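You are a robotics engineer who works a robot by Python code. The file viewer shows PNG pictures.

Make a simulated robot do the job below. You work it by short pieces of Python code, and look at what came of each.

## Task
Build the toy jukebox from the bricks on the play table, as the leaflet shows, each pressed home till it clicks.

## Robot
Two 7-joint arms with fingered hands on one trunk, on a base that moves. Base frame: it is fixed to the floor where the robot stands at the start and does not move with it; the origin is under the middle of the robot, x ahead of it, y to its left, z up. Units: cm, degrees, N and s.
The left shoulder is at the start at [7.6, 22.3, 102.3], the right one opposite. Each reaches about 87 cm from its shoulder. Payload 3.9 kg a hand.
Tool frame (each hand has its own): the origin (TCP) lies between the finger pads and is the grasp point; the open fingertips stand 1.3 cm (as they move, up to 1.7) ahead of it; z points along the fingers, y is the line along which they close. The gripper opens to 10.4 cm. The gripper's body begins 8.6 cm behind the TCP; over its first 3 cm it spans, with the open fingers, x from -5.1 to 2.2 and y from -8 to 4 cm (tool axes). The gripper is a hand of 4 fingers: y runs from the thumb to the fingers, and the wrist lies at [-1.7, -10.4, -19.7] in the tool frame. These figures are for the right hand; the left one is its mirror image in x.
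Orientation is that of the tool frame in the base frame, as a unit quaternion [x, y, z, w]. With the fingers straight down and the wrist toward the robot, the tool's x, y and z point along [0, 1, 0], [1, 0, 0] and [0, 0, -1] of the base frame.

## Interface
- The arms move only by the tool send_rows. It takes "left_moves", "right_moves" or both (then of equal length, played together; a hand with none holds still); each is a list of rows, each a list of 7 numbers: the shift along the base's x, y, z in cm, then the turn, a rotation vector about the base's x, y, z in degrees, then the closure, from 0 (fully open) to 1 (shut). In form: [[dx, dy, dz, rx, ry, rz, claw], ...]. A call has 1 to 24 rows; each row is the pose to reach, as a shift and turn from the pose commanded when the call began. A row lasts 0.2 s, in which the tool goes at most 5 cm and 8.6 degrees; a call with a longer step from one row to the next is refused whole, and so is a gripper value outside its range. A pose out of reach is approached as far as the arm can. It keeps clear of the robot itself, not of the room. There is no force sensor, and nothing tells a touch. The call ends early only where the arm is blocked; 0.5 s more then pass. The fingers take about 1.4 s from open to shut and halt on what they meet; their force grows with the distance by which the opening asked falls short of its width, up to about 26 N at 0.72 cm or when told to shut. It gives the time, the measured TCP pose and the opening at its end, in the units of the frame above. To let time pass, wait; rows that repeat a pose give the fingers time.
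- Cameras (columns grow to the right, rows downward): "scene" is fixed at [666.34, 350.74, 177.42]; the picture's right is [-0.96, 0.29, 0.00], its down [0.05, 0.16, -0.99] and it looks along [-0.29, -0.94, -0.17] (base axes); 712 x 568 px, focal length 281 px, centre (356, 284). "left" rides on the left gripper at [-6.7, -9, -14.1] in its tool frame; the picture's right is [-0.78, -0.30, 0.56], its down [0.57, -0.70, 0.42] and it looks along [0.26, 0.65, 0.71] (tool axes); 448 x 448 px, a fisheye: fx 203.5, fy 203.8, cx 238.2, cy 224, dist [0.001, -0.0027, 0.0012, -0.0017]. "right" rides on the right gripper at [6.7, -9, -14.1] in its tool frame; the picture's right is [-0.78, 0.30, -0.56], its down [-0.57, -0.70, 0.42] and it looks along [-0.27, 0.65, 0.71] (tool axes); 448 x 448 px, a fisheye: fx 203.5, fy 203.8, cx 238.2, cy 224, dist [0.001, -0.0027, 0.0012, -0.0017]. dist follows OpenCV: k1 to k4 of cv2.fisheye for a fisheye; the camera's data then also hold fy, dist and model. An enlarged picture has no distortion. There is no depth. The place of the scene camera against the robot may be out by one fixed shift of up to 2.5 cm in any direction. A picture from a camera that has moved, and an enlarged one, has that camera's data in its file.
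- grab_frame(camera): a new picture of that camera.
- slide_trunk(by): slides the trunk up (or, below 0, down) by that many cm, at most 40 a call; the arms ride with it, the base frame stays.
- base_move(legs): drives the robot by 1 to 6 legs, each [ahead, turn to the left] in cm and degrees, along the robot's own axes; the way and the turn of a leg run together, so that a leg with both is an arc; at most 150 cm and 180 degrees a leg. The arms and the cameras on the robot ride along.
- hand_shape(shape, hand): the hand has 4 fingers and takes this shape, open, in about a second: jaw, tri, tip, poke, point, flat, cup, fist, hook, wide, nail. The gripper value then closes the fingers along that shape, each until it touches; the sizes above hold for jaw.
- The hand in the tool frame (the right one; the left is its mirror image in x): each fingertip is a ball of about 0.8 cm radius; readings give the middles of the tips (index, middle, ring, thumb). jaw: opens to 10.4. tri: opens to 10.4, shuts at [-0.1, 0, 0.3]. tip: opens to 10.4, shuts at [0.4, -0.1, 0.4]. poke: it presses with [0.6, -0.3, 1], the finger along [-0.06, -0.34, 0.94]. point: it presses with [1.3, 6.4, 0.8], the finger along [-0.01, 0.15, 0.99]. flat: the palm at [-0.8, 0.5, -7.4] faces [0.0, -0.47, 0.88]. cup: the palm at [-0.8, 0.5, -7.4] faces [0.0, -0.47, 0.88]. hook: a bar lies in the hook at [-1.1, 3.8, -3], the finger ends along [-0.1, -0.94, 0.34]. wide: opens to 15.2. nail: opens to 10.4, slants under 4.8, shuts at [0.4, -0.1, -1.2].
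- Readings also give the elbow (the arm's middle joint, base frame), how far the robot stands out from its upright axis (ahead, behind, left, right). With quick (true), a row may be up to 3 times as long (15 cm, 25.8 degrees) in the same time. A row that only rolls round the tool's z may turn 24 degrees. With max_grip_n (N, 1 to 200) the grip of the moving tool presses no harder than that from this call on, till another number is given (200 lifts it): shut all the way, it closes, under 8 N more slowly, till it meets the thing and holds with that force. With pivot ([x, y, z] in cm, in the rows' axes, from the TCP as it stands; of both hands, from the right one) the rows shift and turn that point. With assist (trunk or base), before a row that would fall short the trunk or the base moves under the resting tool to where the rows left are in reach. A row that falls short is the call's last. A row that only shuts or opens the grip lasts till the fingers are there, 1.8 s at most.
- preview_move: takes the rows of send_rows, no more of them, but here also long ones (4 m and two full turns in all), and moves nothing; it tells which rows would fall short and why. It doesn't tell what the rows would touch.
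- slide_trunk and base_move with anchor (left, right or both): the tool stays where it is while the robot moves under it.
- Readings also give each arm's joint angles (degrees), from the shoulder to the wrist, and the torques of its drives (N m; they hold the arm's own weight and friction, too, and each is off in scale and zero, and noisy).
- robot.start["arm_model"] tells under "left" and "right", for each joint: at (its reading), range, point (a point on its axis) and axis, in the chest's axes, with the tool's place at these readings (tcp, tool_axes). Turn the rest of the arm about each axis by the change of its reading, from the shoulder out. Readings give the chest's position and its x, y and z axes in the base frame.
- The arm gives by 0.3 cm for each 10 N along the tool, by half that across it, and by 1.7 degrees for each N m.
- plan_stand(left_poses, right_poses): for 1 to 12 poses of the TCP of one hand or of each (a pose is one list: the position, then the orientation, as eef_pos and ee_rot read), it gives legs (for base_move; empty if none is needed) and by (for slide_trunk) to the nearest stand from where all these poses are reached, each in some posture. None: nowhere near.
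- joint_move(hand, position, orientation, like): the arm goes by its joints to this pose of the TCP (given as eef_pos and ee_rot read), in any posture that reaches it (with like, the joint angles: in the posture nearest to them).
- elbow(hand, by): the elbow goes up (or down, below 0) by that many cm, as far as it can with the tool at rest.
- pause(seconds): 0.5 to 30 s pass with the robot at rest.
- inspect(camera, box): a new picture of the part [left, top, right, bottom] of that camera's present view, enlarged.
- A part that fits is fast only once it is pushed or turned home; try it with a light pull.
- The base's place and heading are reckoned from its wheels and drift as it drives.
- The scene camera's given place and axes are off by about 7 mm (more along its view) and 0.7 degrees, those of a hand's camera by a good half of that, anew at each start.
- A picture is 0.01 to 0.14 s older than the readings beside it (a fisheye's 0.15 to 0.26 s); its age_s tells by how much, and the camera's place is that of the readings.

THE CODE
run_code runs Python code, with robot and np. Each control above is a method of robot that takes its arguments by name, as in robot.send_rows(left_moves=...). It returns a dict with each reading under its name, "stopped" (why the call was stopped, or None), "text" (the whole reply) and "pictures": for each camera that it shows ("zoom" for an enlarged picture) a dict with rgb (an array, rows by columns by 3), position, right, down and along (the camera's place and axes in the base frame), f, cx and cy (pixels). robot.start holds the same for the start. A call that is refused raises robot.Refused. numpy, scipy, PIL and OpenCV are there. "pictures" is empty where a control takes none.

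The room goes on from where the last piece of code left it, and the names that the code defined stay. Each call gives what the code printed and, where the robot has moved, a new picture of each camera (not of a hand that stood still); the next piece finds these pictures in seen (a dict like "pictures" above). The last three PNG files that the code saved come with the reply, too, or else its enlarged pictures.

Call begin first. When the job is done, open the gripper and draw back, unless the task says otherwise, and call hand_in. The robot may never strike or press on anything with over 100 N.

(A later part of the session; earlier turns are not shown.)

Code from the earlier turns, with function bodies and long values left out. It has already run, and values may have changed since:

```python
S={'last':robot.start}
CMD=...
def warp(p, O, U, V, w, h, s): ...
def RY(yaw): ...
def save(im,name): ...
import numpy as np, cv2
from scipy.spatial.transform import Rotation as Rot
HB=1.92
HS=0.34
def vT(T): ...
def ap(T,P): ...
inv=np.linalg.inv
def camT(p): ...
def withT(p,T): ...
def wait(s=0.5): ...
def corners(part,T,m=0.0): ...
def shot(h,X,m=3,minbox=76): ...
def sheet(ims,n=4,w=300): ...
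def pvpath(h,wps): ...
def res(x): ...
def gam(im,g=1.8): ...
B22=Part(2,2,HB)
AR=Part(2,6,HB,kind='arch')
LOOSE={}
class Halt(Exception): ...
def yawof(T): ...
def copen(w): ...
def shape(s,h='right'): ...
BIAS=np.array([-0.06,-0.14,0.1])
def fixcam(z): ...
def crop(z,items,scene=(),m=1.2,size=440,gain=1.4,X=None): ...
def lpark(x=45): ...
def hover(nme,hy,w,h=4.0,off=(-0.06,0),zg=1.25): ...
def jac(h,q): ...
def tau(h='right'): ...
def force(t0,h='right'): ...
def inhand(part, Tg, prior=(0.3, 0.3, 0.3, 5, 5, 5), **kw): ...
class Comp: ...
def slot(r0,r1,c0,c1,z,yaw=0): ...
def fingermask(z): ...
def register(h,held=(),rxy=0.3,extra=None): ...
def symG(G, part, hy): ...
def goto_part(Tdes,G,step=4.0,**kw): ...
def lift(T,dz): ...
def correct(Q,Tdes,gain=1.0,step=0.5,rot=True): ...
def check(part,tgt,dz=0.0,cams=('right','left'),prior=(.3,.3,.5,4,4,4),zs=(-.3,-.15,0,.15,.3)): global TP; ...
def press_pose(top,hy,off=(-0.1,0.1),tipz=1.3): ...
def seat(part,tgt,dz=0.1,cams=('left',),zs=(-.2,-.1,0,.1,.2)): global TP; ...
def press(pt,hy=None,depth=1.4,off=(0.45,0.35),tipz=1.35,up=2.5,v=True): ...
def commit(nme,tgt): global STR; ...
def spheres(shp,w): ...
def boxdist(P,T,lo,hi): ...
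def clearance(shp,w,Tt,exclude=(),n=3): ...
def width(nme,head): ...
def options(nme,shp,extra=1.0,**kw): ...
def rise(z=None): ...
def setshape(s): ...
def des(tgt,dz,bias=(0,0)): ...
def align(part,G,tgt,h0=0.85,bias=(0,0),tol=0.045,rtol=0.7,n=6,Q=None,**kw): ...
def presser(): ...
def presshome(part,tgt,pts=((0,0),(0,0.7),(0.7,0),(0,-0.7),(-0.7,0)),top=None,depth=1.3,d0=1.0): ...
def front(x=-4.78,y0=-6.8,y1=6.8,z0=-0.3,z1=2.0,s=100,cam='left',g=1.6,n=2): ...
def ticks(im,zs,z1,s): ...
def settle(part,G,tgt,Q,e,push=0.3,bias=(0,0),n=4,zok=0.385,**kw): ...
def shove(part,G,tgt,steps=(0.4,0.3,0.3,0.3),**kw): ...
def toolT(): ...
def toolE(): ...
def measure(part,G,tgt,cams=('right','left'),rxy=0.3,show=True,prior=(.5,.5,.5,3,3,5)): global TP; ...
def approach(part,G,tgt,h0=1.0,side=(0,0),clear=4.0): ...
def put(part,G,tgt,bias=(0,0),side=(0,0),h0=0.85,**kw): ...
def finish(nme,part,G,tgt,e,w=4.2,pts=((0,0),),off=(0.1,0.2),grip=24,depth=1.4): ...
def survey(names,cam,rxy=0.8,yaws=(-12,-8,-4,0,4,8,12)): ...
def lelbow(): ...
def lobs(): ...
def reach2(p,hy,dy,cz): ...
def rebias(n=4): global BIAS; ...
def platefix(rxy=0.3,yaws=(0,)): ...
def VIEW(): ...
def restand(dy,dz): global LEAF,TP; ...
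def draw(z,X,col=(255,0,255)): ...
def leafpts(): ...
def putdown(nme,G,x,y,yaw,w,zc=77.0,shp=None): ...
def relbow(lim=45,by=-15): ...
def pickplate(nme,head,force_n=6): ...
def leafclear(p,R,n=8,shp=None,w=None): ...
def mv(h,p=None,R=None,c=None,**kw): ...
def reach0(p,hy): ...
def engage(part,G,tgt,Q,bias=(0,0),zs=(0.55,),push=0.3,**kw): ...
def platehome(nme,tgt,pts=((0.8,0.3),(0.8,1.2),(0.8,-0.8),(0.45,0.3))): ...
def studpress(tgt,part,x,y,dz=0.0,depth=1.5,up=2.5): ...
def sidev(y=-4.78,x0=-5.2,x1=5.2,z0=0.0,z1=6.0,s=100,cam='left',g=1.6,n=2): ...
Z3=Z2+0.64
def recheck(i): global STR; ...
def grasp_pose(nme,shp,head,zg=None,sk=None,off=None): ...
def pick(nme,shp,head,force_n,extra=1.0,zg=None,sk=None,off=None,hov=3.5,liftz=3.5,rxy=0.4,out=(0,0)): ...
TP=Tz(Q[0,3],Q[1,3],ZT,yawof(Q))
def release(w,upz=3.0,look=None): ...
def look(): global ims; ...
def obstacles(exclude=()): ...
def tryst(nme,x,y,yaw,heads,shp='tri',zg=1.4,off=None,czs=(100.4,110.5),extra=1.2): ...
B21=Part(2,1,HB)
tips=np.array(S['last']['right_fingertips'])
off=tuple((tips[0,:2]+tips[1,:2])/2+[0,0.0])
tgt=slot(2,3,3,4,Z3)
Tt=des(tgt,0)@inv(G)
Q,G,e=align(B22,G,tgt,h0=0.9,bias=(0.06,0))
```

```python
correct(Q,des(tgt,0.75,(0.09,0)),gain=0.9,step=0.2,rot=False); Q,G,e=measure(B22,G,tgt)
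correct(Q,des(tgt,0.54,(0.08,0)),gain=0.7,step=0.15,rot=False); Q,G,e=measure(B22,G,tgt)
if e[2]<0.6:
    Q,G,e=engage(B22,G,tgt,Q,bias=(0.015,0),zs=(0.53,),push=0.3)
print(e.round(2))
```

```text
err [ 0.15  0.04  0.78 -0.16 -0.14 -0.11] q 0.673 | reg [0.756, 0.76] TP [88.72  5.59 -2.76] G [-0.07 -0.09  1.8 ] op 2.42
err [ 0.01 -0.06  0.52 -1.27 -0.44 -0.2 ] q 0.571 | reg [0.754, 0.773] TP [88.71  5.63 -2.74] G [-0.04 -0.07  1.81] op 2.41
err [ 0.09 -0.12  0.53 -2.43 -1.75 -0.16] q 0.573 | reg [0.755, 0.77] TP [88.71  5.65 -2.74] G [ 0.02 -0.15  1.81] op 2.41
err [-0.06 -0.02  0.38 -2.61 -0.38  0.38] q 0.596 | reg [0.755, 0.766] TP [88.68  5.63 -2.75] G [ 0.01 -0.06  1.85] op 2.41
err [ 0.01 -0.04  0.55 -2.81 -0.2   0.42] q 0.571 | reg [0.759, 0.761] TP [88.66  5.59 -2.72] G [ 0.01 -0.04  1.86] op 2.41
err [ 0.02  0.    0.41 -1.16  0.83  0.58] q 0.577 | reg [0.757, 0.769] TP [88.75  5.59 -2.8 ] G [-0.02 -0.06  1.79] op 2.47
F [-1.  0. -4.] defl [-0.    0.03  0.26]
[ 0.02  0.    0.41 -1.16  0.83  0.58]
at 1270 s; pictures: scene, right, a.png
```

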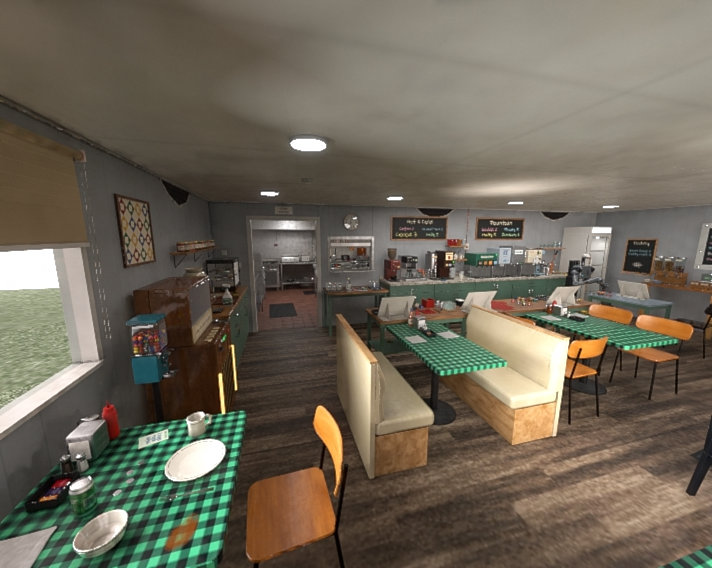

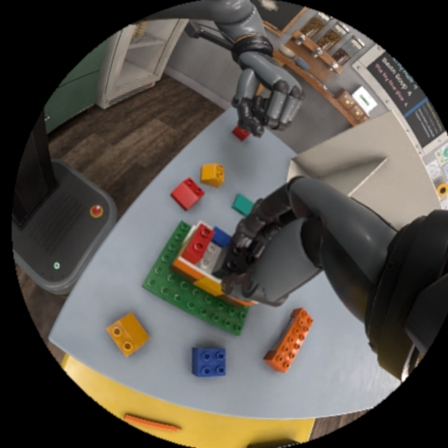

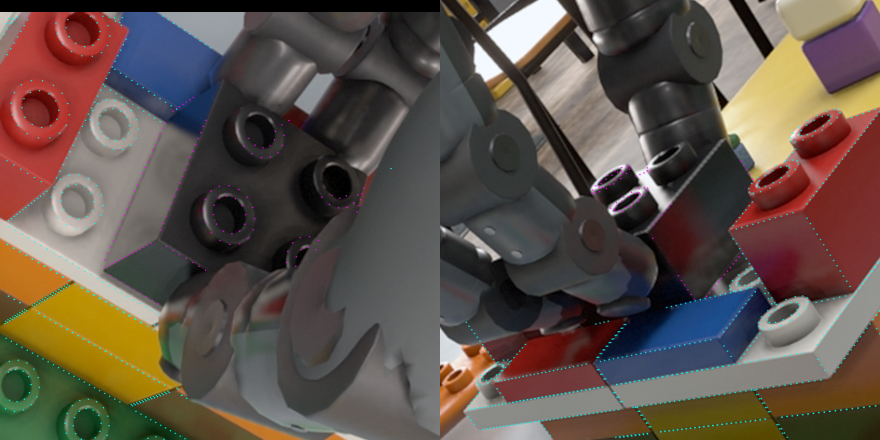

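```python
Q,G,e=measure(B22,G,tgt)
Q,G,e=shove(B22,G,tgt,steps=(0.2,))
Q,G,e=measure(B22,G,tgt)
```

```text
err [ 0.01  0.    0.41 -1.17  0.82  0.58] q 0.594 | reg [0.756, 0.77] TP [88.75  5.59 -2.79] G [-0.02 -0.06  1.8 ] op 2.47
err [ 0.09  0.    0.41 -0.97  0.6   0.1 ] q 0.602 | reg [0.758, 0.765] TP [88.67  5.59 -2.68] G [-0.02 -0.14  1.72] op 2.51
   F [ 0.3  0.3 -1.2] defl [0.03 0.1  0.19]
err [ 0.09  0.01  0.42 -0.97  0.52  0.08] q 0.616 | reg [0.759, 0.766] TP [88.67  5.59 -2.68] G [-0.02 -0.14  1.72] op 2.51
at 1271 s; pictures: scene, a.png
```

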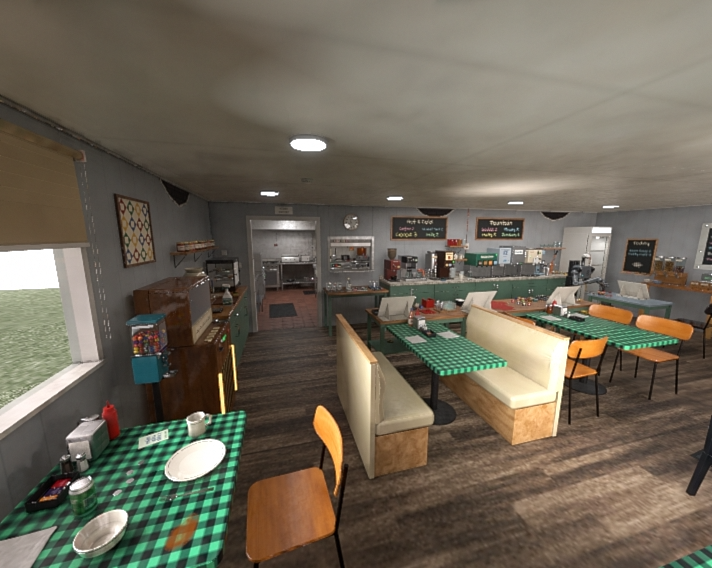

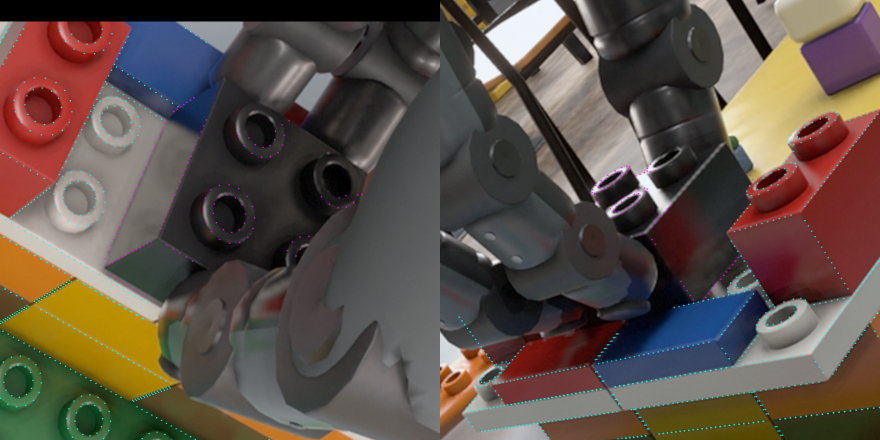

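```python
Q,G,e=settle(B22,G,tgt,Q,e,push=0.25,bias=(-0.03,0),n=2); print(e.round(2))
```

```text
err [ 0.   -0.02  0.33 -0.65 -0.2  -0.23] q 0.584 | reg [0.755, 0.768] TP [88.75  5.6  -2.84] G [-0.   -0.14  1.74] op 2.51
err [-0.06 -0.01  0.29 -1.06  0.3   0.26] q 0.628 | reg [0.755, 0.77] TP [88.73  5.62 -2.81] G [-0.03 -0.06  1.75] op 2.66
err [-0.07 -0.02  0.3  -1.19  0.22  0.22] q 0.591 | reg [0.76, 0.768] TP [88.74  5.61 -2.82] G [-0.01 -0.07  1.71] op 2.69
F [-0.4  0.5 -1.3]
err [-0.07 -0.01  0.29 -1.29  0.08  0.29] q 0.633 | reg [0.757, 0.77] TP [88.73  5.62 -2.81] G [-0.02 -0.07  1.73] op 2.69
err [-0.06 -0.01  0.29 -1.3   0.03  0.26] q 0.633 | reg [0.756, 0.769] TP [88.75  5.62 -2.81] G [-0.03 -0.07  1.73] op 2.73
err [-0.07 -0.02  0.29 -1.26  0.14  0.41] q 0.612 | reg [0.758, 0.772] TP [88.75  5.62 -2.8 ] G [-0.02 -0.07  1.7 ] op 2.74
F [ 0.3  0.7 -1.6]
[-0.07 -0.02  0.29 -1.26  0.14  0.41]
at 1276 s; pictures: scene, a.png
```

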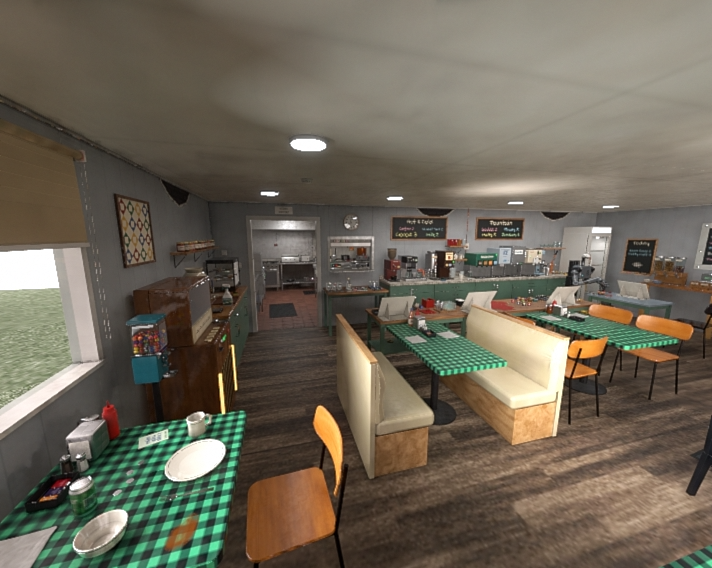

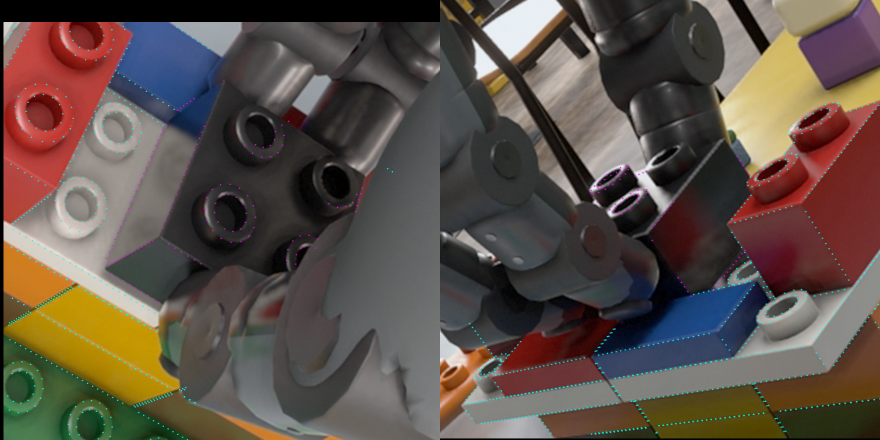

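```python
mv('right',CMD['right']['p']+[0.04,0,0]); mv('right',c=1.0,max_grip_n=24)
Q,G,e=shove(B22,G,tgt,steps=(0.35,0.3,0.25))
```

```text
err [-0.07 -0.01  0.25 -0.93 -0.13  0.36] q 0.641 | reg [0.751, 0.774] TP [88.89  5.61 -2.97] G [-0.04 -0.04  1.65] op 2.52
   F [-2.6  1.8 -6.8] defl [-0.07 -0.01  0.49]
err [-0.03  0.02  0.11  0.16 -0.18 -0.13] q 0.656 | reg [0.755, 0.766] TP [88.77  5.62 -3.04] G [-0.06 -0.07  1.61] op 2.51
   F [-2.1  3.3 -8.4] defl [-0.15 -0.04  0.53]
err [-0.03  0.02  0.1   0.15 -0.17 -0.12] q 0.686 | reg [0.755, 0.766] TP [88.77  5.62 -3.04] G [-0.06 -0.11  1.58] op 2.5
   F [ -3.4   3.9 -13.5] defl [-0.19 -0.03  0.75]
at 1281 s; pictures: scene, right, a.png
```

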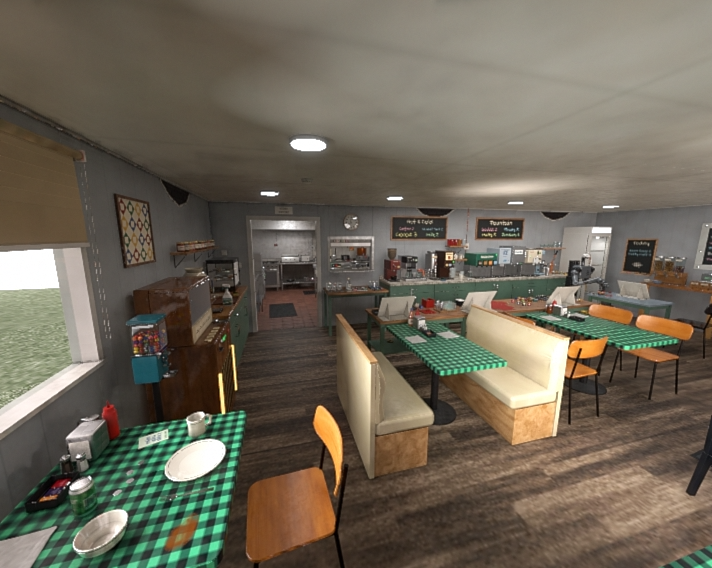

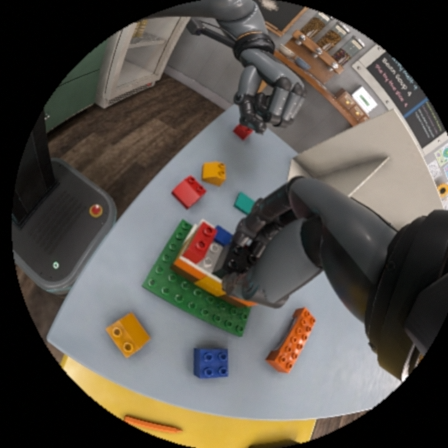

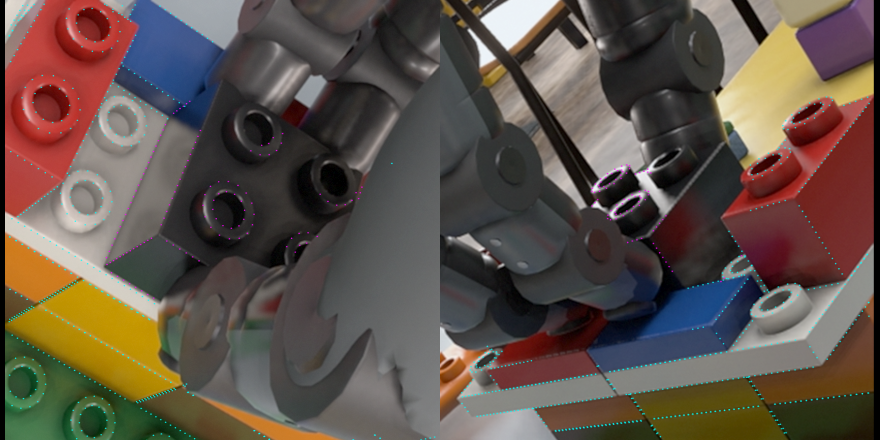

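```python
defl=(S['last']['right_eef_pos']-CMD['right']['p']-BIAS)[2]
mv('right',CMD['right']['p']+[0,0,defl-0.15],step=0.3); mv('right',c=1.0,max_grip_n=5); mv('right',CMD['right']['p']+[0,0,0.2],step=0.2)
mv('right',c=copen(4.1)); wait(); print('opened',S['last']['right_opening']); assert S['last']['right_opening']>3.6
mv('right',CMD['right']['p']+[0,0,3.4],step=0.7); presser()
Q,e=check(B22,tgt,0.08,zs=(-.1,0,.1,.2)); save(sheet(S['ims'],2,440),'b.png')
assert np.abs(e[:2]).max()<0.1 and e[2]<0.4
press(ap(TP,tgt[:3,3]+[0,0,HB+HS]),depth=1.45,off=(0.1,0.2),up=3.5)
wait(); Q,e=check(B22,tgt,0.03,zs=(-.1,0,.1)); save(sheet(S['ims'],2,440),'a.png')
```

```text
opened 4.26
check [-0.02  0.01  0.09 -0.2  -0.76 -0.04] q 0.656 | reg [0.733, 0.772] TP [88.8   5.69 -2.77]
  press defl [-0.02 -0.06  1.08] F [ -2.5   0.2 -21.4]
check [ 0.01  0.01  0.02 -0.22 -0.15 -0.25] q 0.633 | reg [0.749, 0.772] TP [88.64  5.59 -2.83]
at 1301 s; pictures: scene, right, b.png, a.png
```

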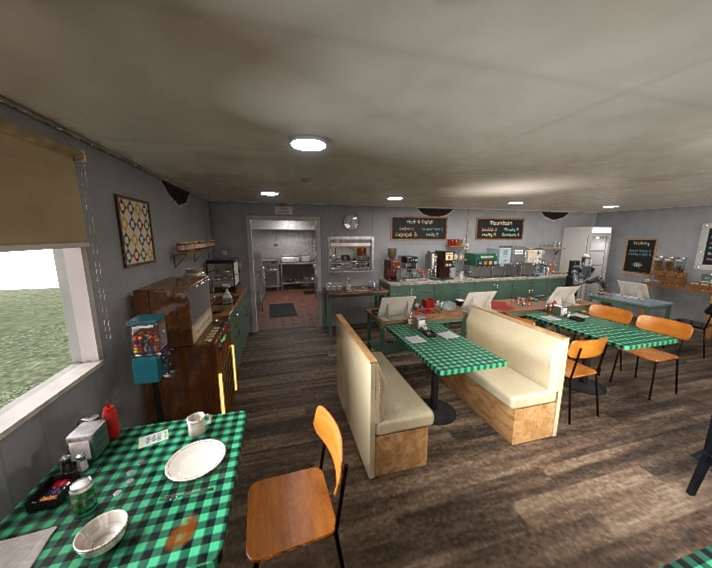

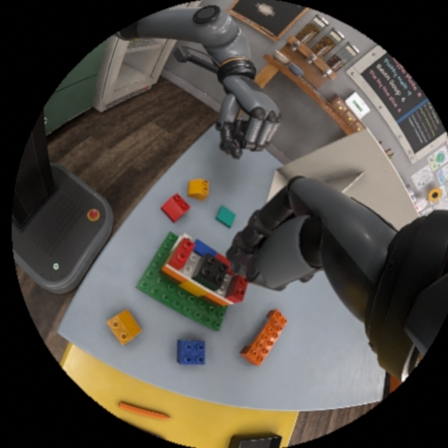

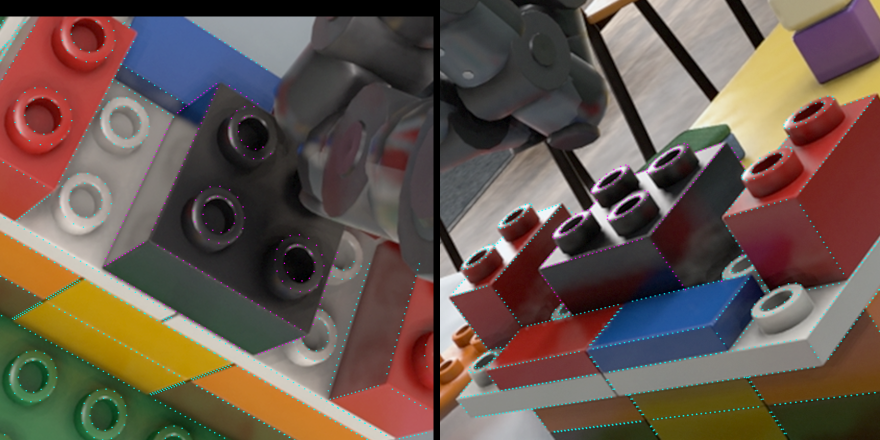

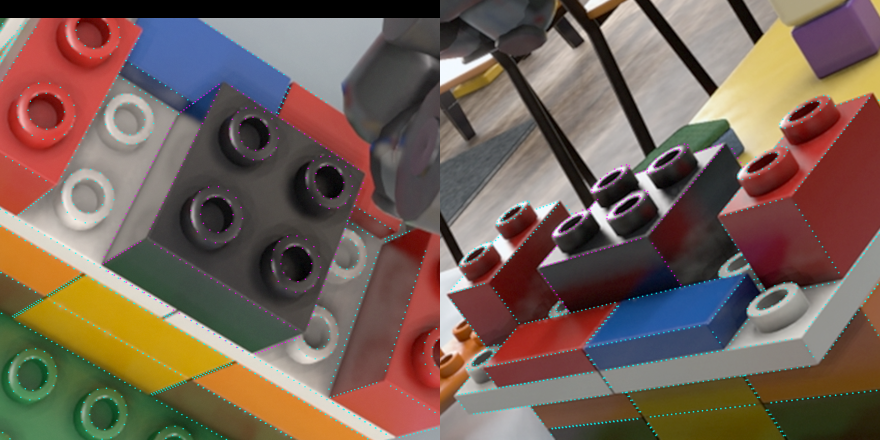

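```python
commit('k',tgt)
f=front(x=-1.58,y0=-5.4,y1=5.4,z0=5.2,z1=7.9,s=130,n=3)
def back(x=1.58,y0=-5.4,y1=5.4,z0=3.8,z1=7.6,s=130,cam='right',g=1.6,n=3):
    zw,Q,info=register(cam); K=TP@inv(Q); outs=[]; ys=np.linspace(y0,y1,n+1)
    for ya,yb in zip(ys[:-1],ys[1:]):
        X=ap(TP,[[x,y,zz] for y in(ya,yb) for zz in(z0,z1)])
        z=fixcam(shot(cam,X,minbox=50)); z.update(withT(z,K@camT(z)))
        outs.append(warp(z,ap(TP,[x,ya,z1]),TP[:3,1],-TP[:3,2],yb-ya,z1-z0,s))
    return gam(np.hstack(outs),g)
save(f,'a.png')
mv('right',ap(TP,[5.5,2,8.5]),RY(178),step=2); wait()
save(back(),'b.png')
```

```text
at 1303 s; pictures: scene, right, a.png, b.png
```

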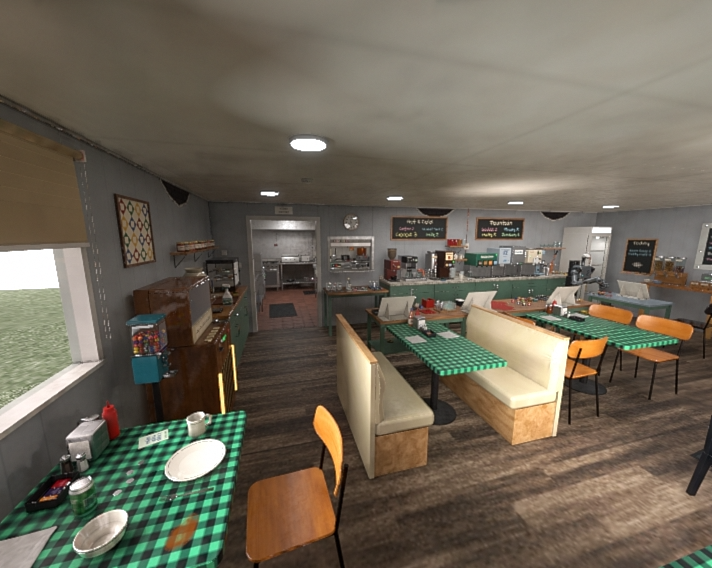

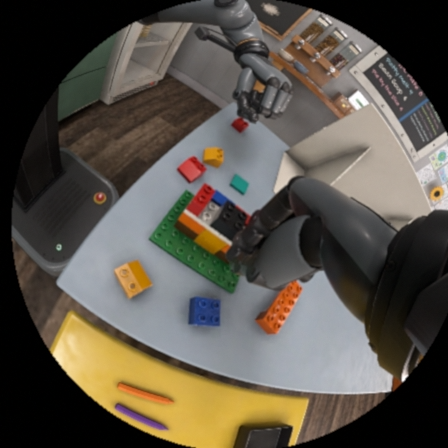

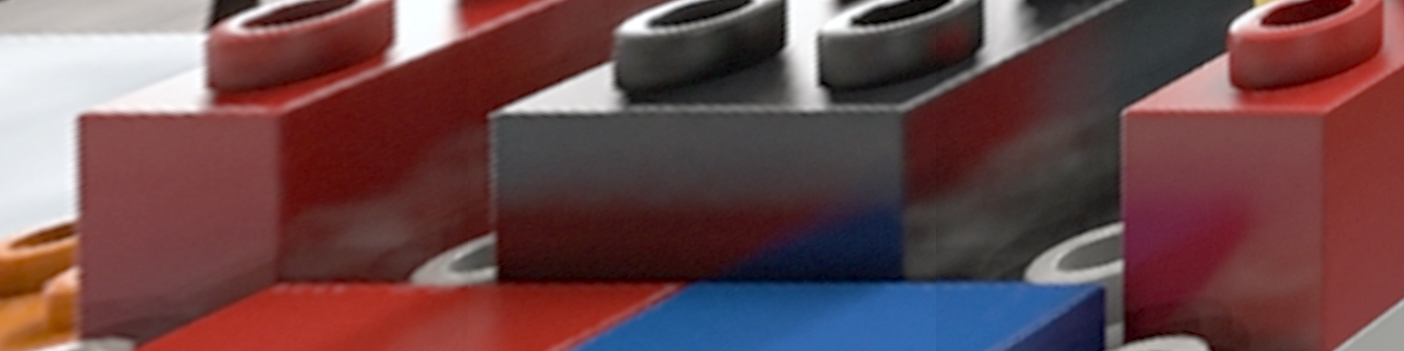

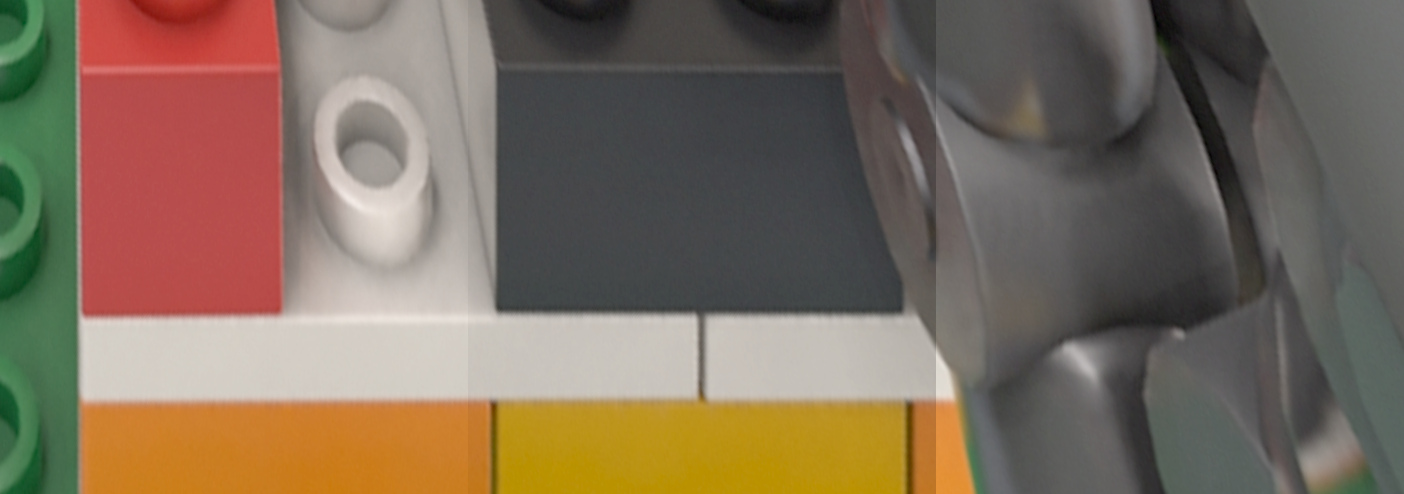

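```python
rise(83); mv('right',[90,14,83],RY(120),step=2.5,astep=7); 
Tt,hy,head=grasp_pose('arch','tri',66,2.0)
print(S['last']['right_joint angles']); ok=pvpath('right',[(np.r_[Tt[:2,3],83],RY(hy)),(Tt[:3,3],RY(hy))]); assert ok
mv('right',np.r_[Tt[:2,3]+[1.5,3.5],82],RY(hy),step=2.5,astep=7); mv('right',np.r_[Tt[:2,3]+[1.5,3.5],76.5],step=1.5); wait()
survey(['arch'],'right',rxy=0.8)
P=AR.P[(AR.P[:,0]<-1.57)&(AR.P[:,2]<1.85)&(AR.P[:,2]>0.05)&(np.abs(AR.P[:,1])<4)]; print(P[np.argsort(P[:,1])][::5,1:].round(2).tolist())
T=LOOSE['arch'][1]; z=fixcam(shot('right',corners(AR,T,0.5),minbox=60))
save(ticks(gam(warp(z,ap(T,[-1.58,5.4,2.8]),-T[:3,1],-T[:3,2],10.8,3.2,110),1.4),[0,0.5,1.0,1.5,1.92],2.8,110),'b.png')
```

```text
[23.1, 19.5, -26.8, 114.1, 24.5, -85.4, 12.5]
['every row is in reach']
arch [92.14 19.84 65.73] {'n': 614, 'med': 0.5, 'inl': 0.87, 'q': 0.616}
[]
at 1310 s; pictures: scene, right, a.png, b.png
```

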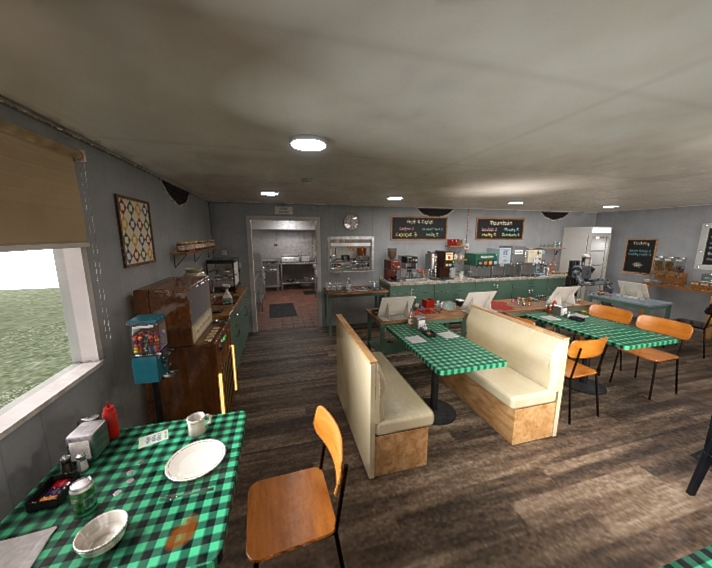

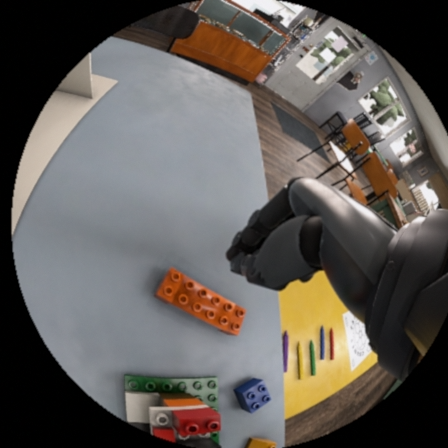

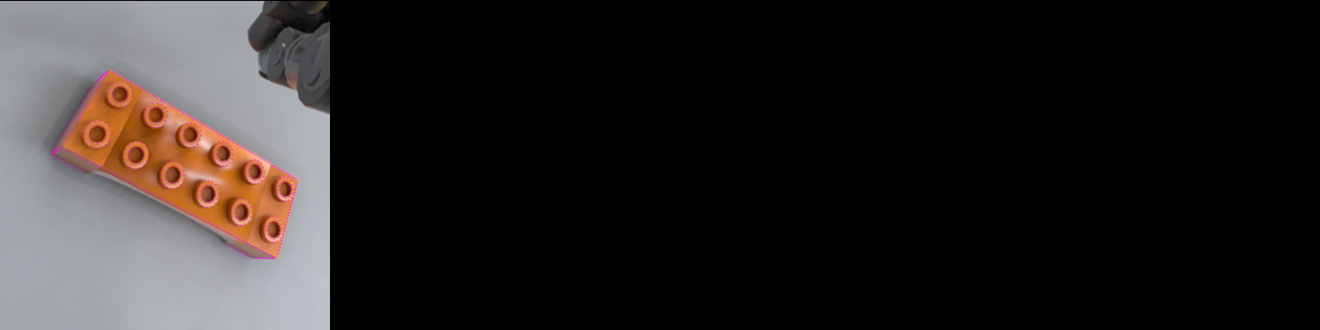

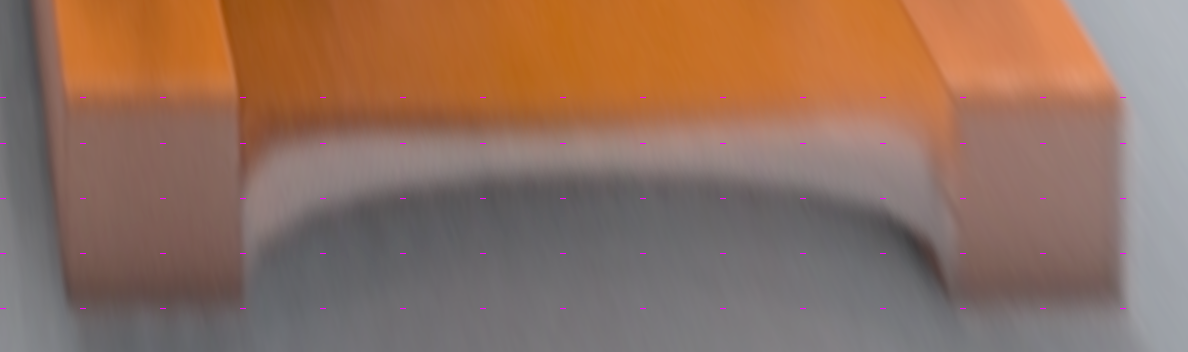

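```python
SAFE=76
G=pick('arch','tri',66,10,extra=1.2,zg=2.08,off=(-0.05,0))
SAFE=84
print(S['last']['right_fingertips'],S['last']['right_joint angles'])
```

```text
clear [('B0', 4.39), ('B0s', 4.49), ('B14', 4.54)]
arch [92.07 19.83 65.93] {'n': 424, 'med': 0.4, 'inl': 0.89, 'q': 0.663} [29.2, 12.5, -36.8, 89.3, -5.9, -88.1, 65.5] 4.34
 low fix [-0.04  0.05  0.14] 0.655
 shut 2.77
 held 2.77 G [-0.12 -0.05  2.09] tilt [ 0.7 -0.2] yaw 64.7 {'n': 382, 'med': 0.17, 'inl': 0.95, 'q': 0.769}
[[0.82, 2.12, 0.41], [-1.08, 2.01, 0.37], [-3.06, -0.55, -6.36], [0.05, -2.26, 0.26]] [29.1, 11.9, -36.4, 89.1, -6.4, -88.1, 65.1]
at 1318 s; pictures: scene, right, a.png
```

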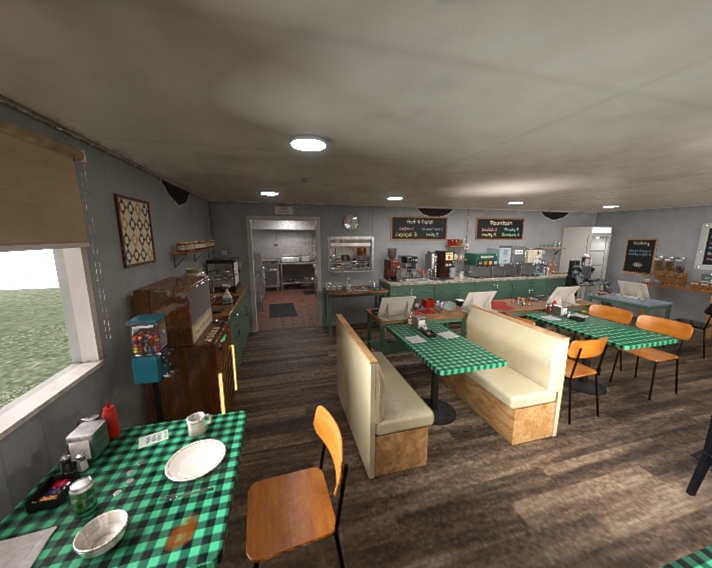

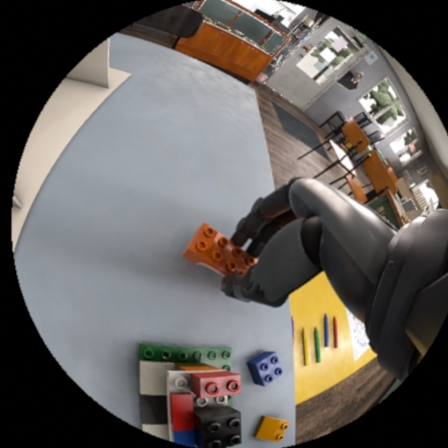

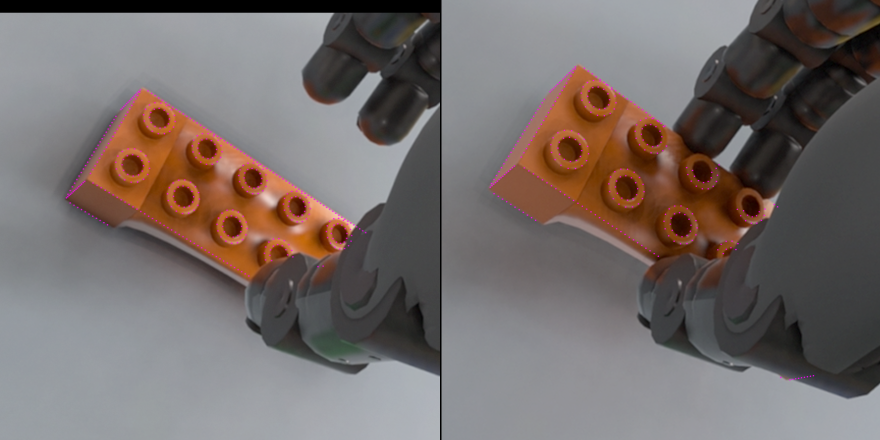

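```python
G=symG(G,AR,178); tgt=slot(2,3,1,6,Z3+HB)
Tt=des(tgt,0)@inv(G); RT=Rot.from_matrix(Tt[:3,:3]); print(vT(Tt).round(1),clearance('tri',4.2,Tt,['arch'],n=4))
rise(83.2); mv('right',[90,13,83.2],RY(125),step=2,astep=5)
ok=pvpath('right',[(np.r_[Tt[:2,3],83.2],RT),(Tt[:3,3],RT)]); assert ok
G=approach(AR,G,tgt); Q,G,e=align(AR,G,tgt,h0=0.8,rtol=0.4); save(sheet(S['ims'],2,600),'a.png'); print(S['last']['right_joint angles'])
```

```text
[  88.6    5.5   79.2 -125.   128.9   -0.9] [('B16s', 1.2), ('B16', 1.31), ('B12', 2.1), ('B13', 2.1)]
['every row is in reach']
err [ 0.09 -0.09  1.09 -0.42  0.49  0.15] q 0.623 | reg [0.734, 0.75] TP [88.69  5.69 -2.96] G [-0.11 -0.1   2.06] op 2.77
err [ 0.02 -0.    0.82 -0.04  0.01  0.11] q 0.645 | reg [0.743, 0.761] TP [88.65  5.69 -3.05] G [-0.12 -0.08  2.07] op 2.77
[25.7, 33.7, -29.5, 116.4, 68.1, -85.7, -34.3]
at 1327 s; pictures: scene, right, a.png
```

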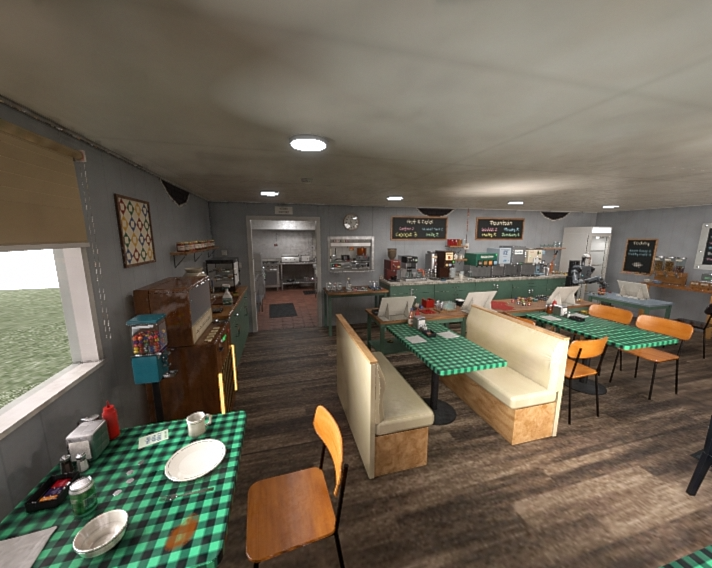

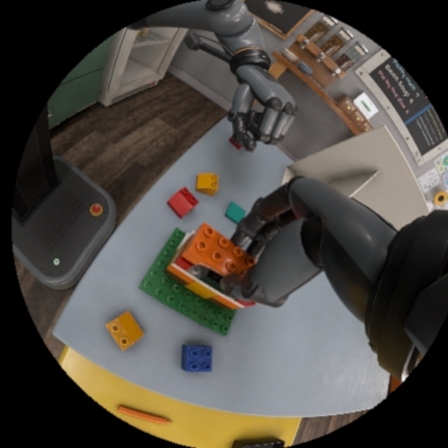

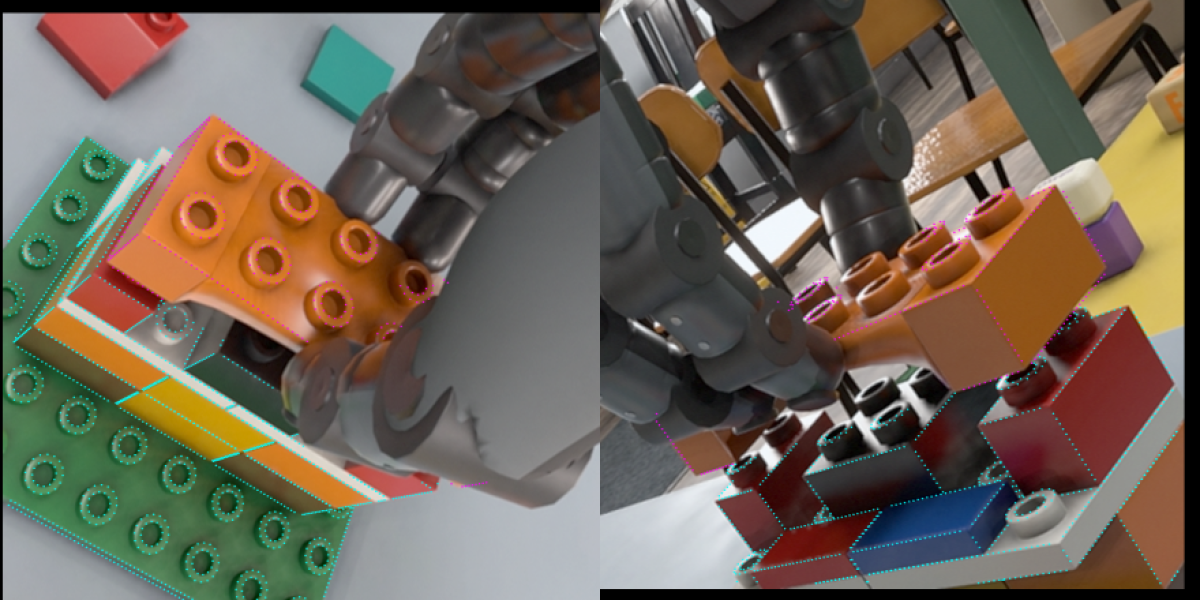

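```python
Q,G,e=engage(AR,G,tgt,Q,push=0.25); print(e.round(2))
save(sheet(S['ims'],2,600),'a.png')
```

```text
err [-0.15 -0.07  0.58  0.08  0.75  0.14] q 0.623 | reg [0.742, 0.762] TP [88.68  5.67 -3.03] G [-0.12 -0.04  2.08] op 2.77
err [ 0.01  0.02  0.58 -0.05 -0.02  0.05] q 0.652 | reg [0.74, 0.766] TP [88.73  5.67 -3.03] G [-0.11 -0.09  2.06] op 2.77
err [ 0.03  0.    0.35  0.12 -0.64  0.01] q 0.621 | reg [0.737, 0.769] TP [88.76  5.73 -3.02] G [-0.11 -0.13  1.98] op 2.78
F [-1.7  1.8 -5.2] defl [-0.08  0.02  0.04]
[ 0.03  0.    0.35  0.12 -0.64  0.01]
at 1330 s; pictures: scene, right, a.png
```

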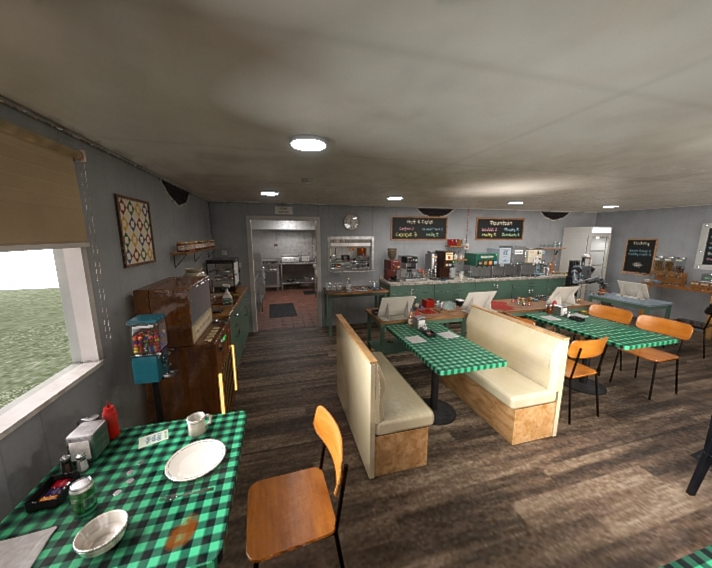

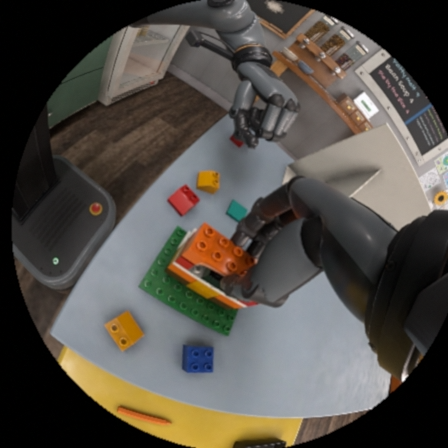

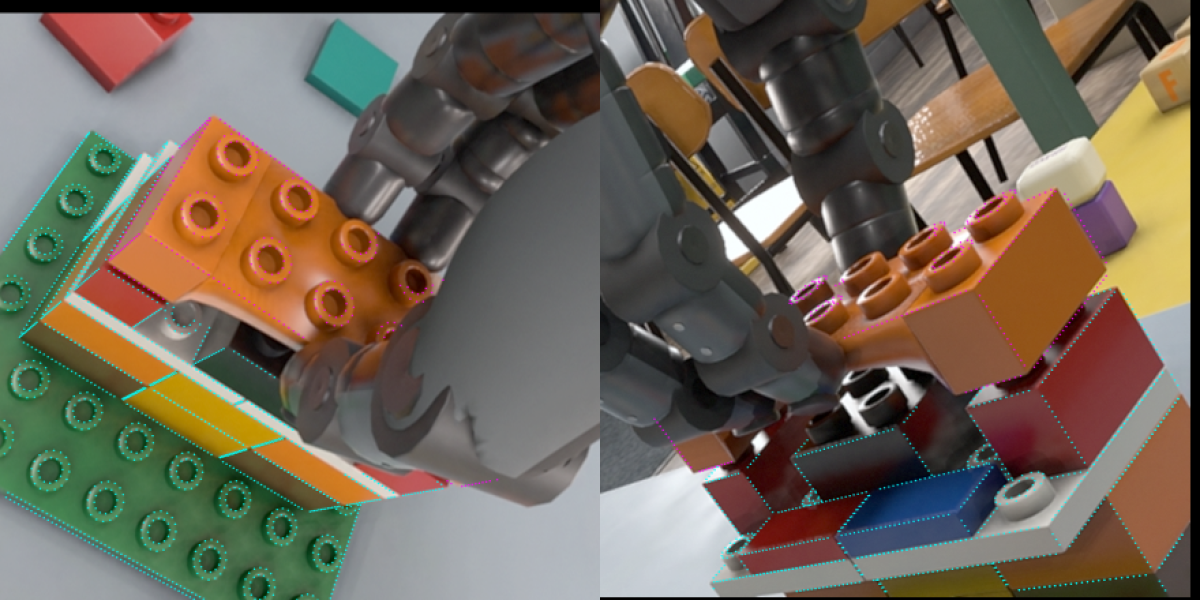

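```python
mv('right',c=1.0,max_grip_n=20)
Q,G,e=shove(AR,G,tgt,steps=(0.3,0.3,0.25)); save(sheet(S['ims'],2,600),'a.png')
```

```text
err [ 0.02 -0.    0.32  0.17 -1.09  0.13] q 0.586 | reg [0.738, 0.766] TP [88.77  5.7  -2.99] G [-0.12 -0.13  1.95] op 2.46
   F [ 1.6  0.5 -3.8] defl [-0.08  0.01  0.28]
err [ 0.03  0.    0.18  1.39 -2.1   0.09] q 0.608 | reg [0.744, 0.758] TP [88.78  5.59 -2.89] G [-0.16 -0.17  1.92] op 2.46
   F [-1.2  1.5 -6. ] defl [0.02 0.14 0.47]
err [-0.03  0.01  0.03  0.29 -0.69  0.03] q 0.618 | reg [0.742, 0.765] TP [88.79  5.67 -2.91] G [-0.11 -0.11  1.94] op 2.46
   F [-2.3  1.8 -9.2] defl [-0.11  0.01  0.57]
at 1334 s; pictures: scene, right, a.png
```

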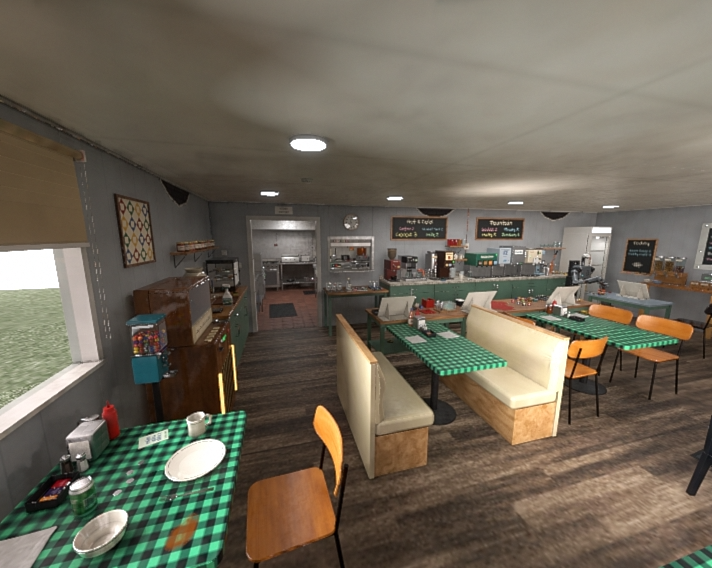

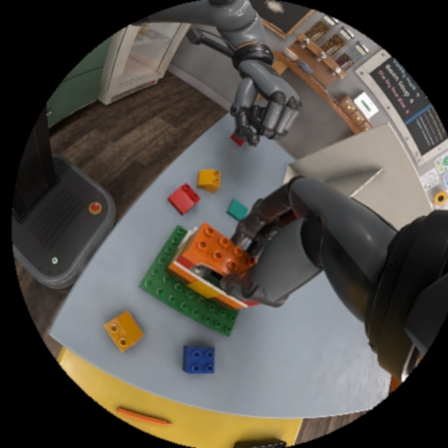

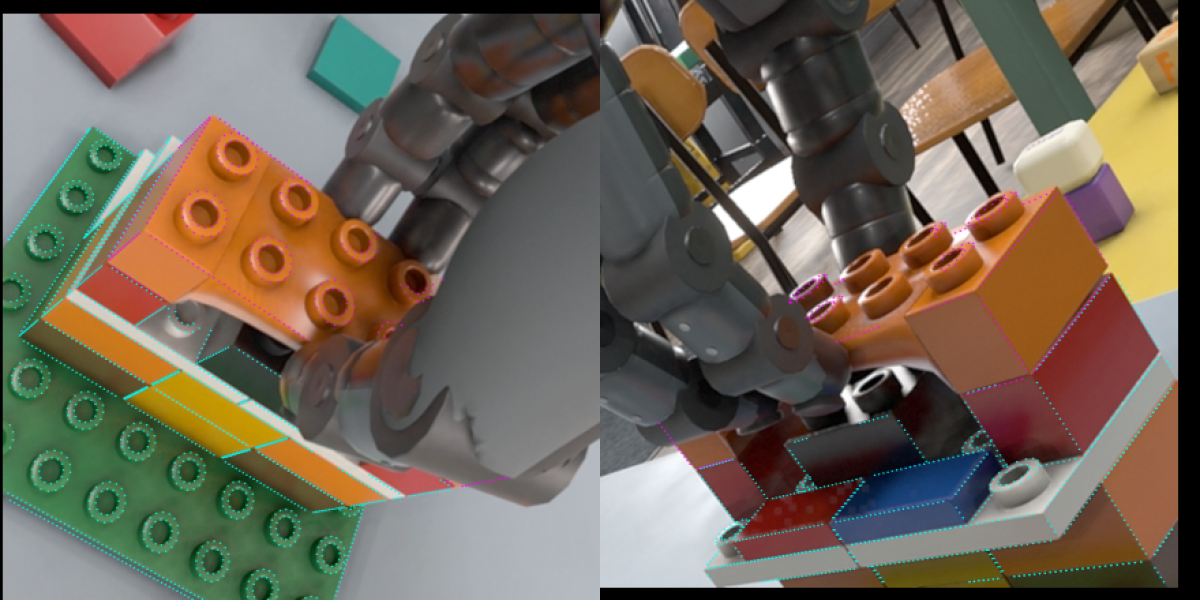

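```python
release(4.2,upz=3.2); presser()
Q,e=check(AR,tgt,0.03,zs=(-.1,0,.1,.2))
assert np.abs(e[:2]).max()<0.1 and e[2]<0.3
for y,d,up in ((0,1.5,1.0),(3.2,1.1,1.0),(-3.2,1.1,3.5)):
    press(ap(TP,tgt[:3,3]+[0.05,y,HB+HS]),depth=d,off=(0.1,0.2),up=up)
wait(); Q,e=check(AR,tgt,0.03,zs=(-.1,0,.1)); save(sheet(S['ims'],2,600),'a.png')
save(ticks(front(x=-1.58,y0=-5.4,y1=5.4,z0=6.0,z1=9.8,s=130,n=3),[7.02,8.94],9.8,130),'b.png')
save(ticks(sidev(x0=-2.2,x1=2.2,z0=4.2,z1=9.4,s=130,n=1),[7.02,8.94],9.4,130),'c.png')
```

```text
opened 4.29
check [-0.    0.01  0.05  0.01 -1.35  0.32] q 0.572 | reg [0.75, 0.77] TP [88.72  5.78 -3.02]
  press defl [0.07 0.   1.15] F [ -5.6   2.8 -23.7]
  press defl [0.13 0.02 0.76] F [  0.4  -1.3 -13.8]
  press defl [-0.08 -0.04  0.78] F [ -1.3   0.6 -13.5]
check [ 0.   -0.01  0.02  0.03  0.24  0.21] q 0.61 | reg [0.721, 0.767] TP [88.69  5.76 -2.91]
at 1357 s; pictures: scene, right, a.png, b.png, c.png
```

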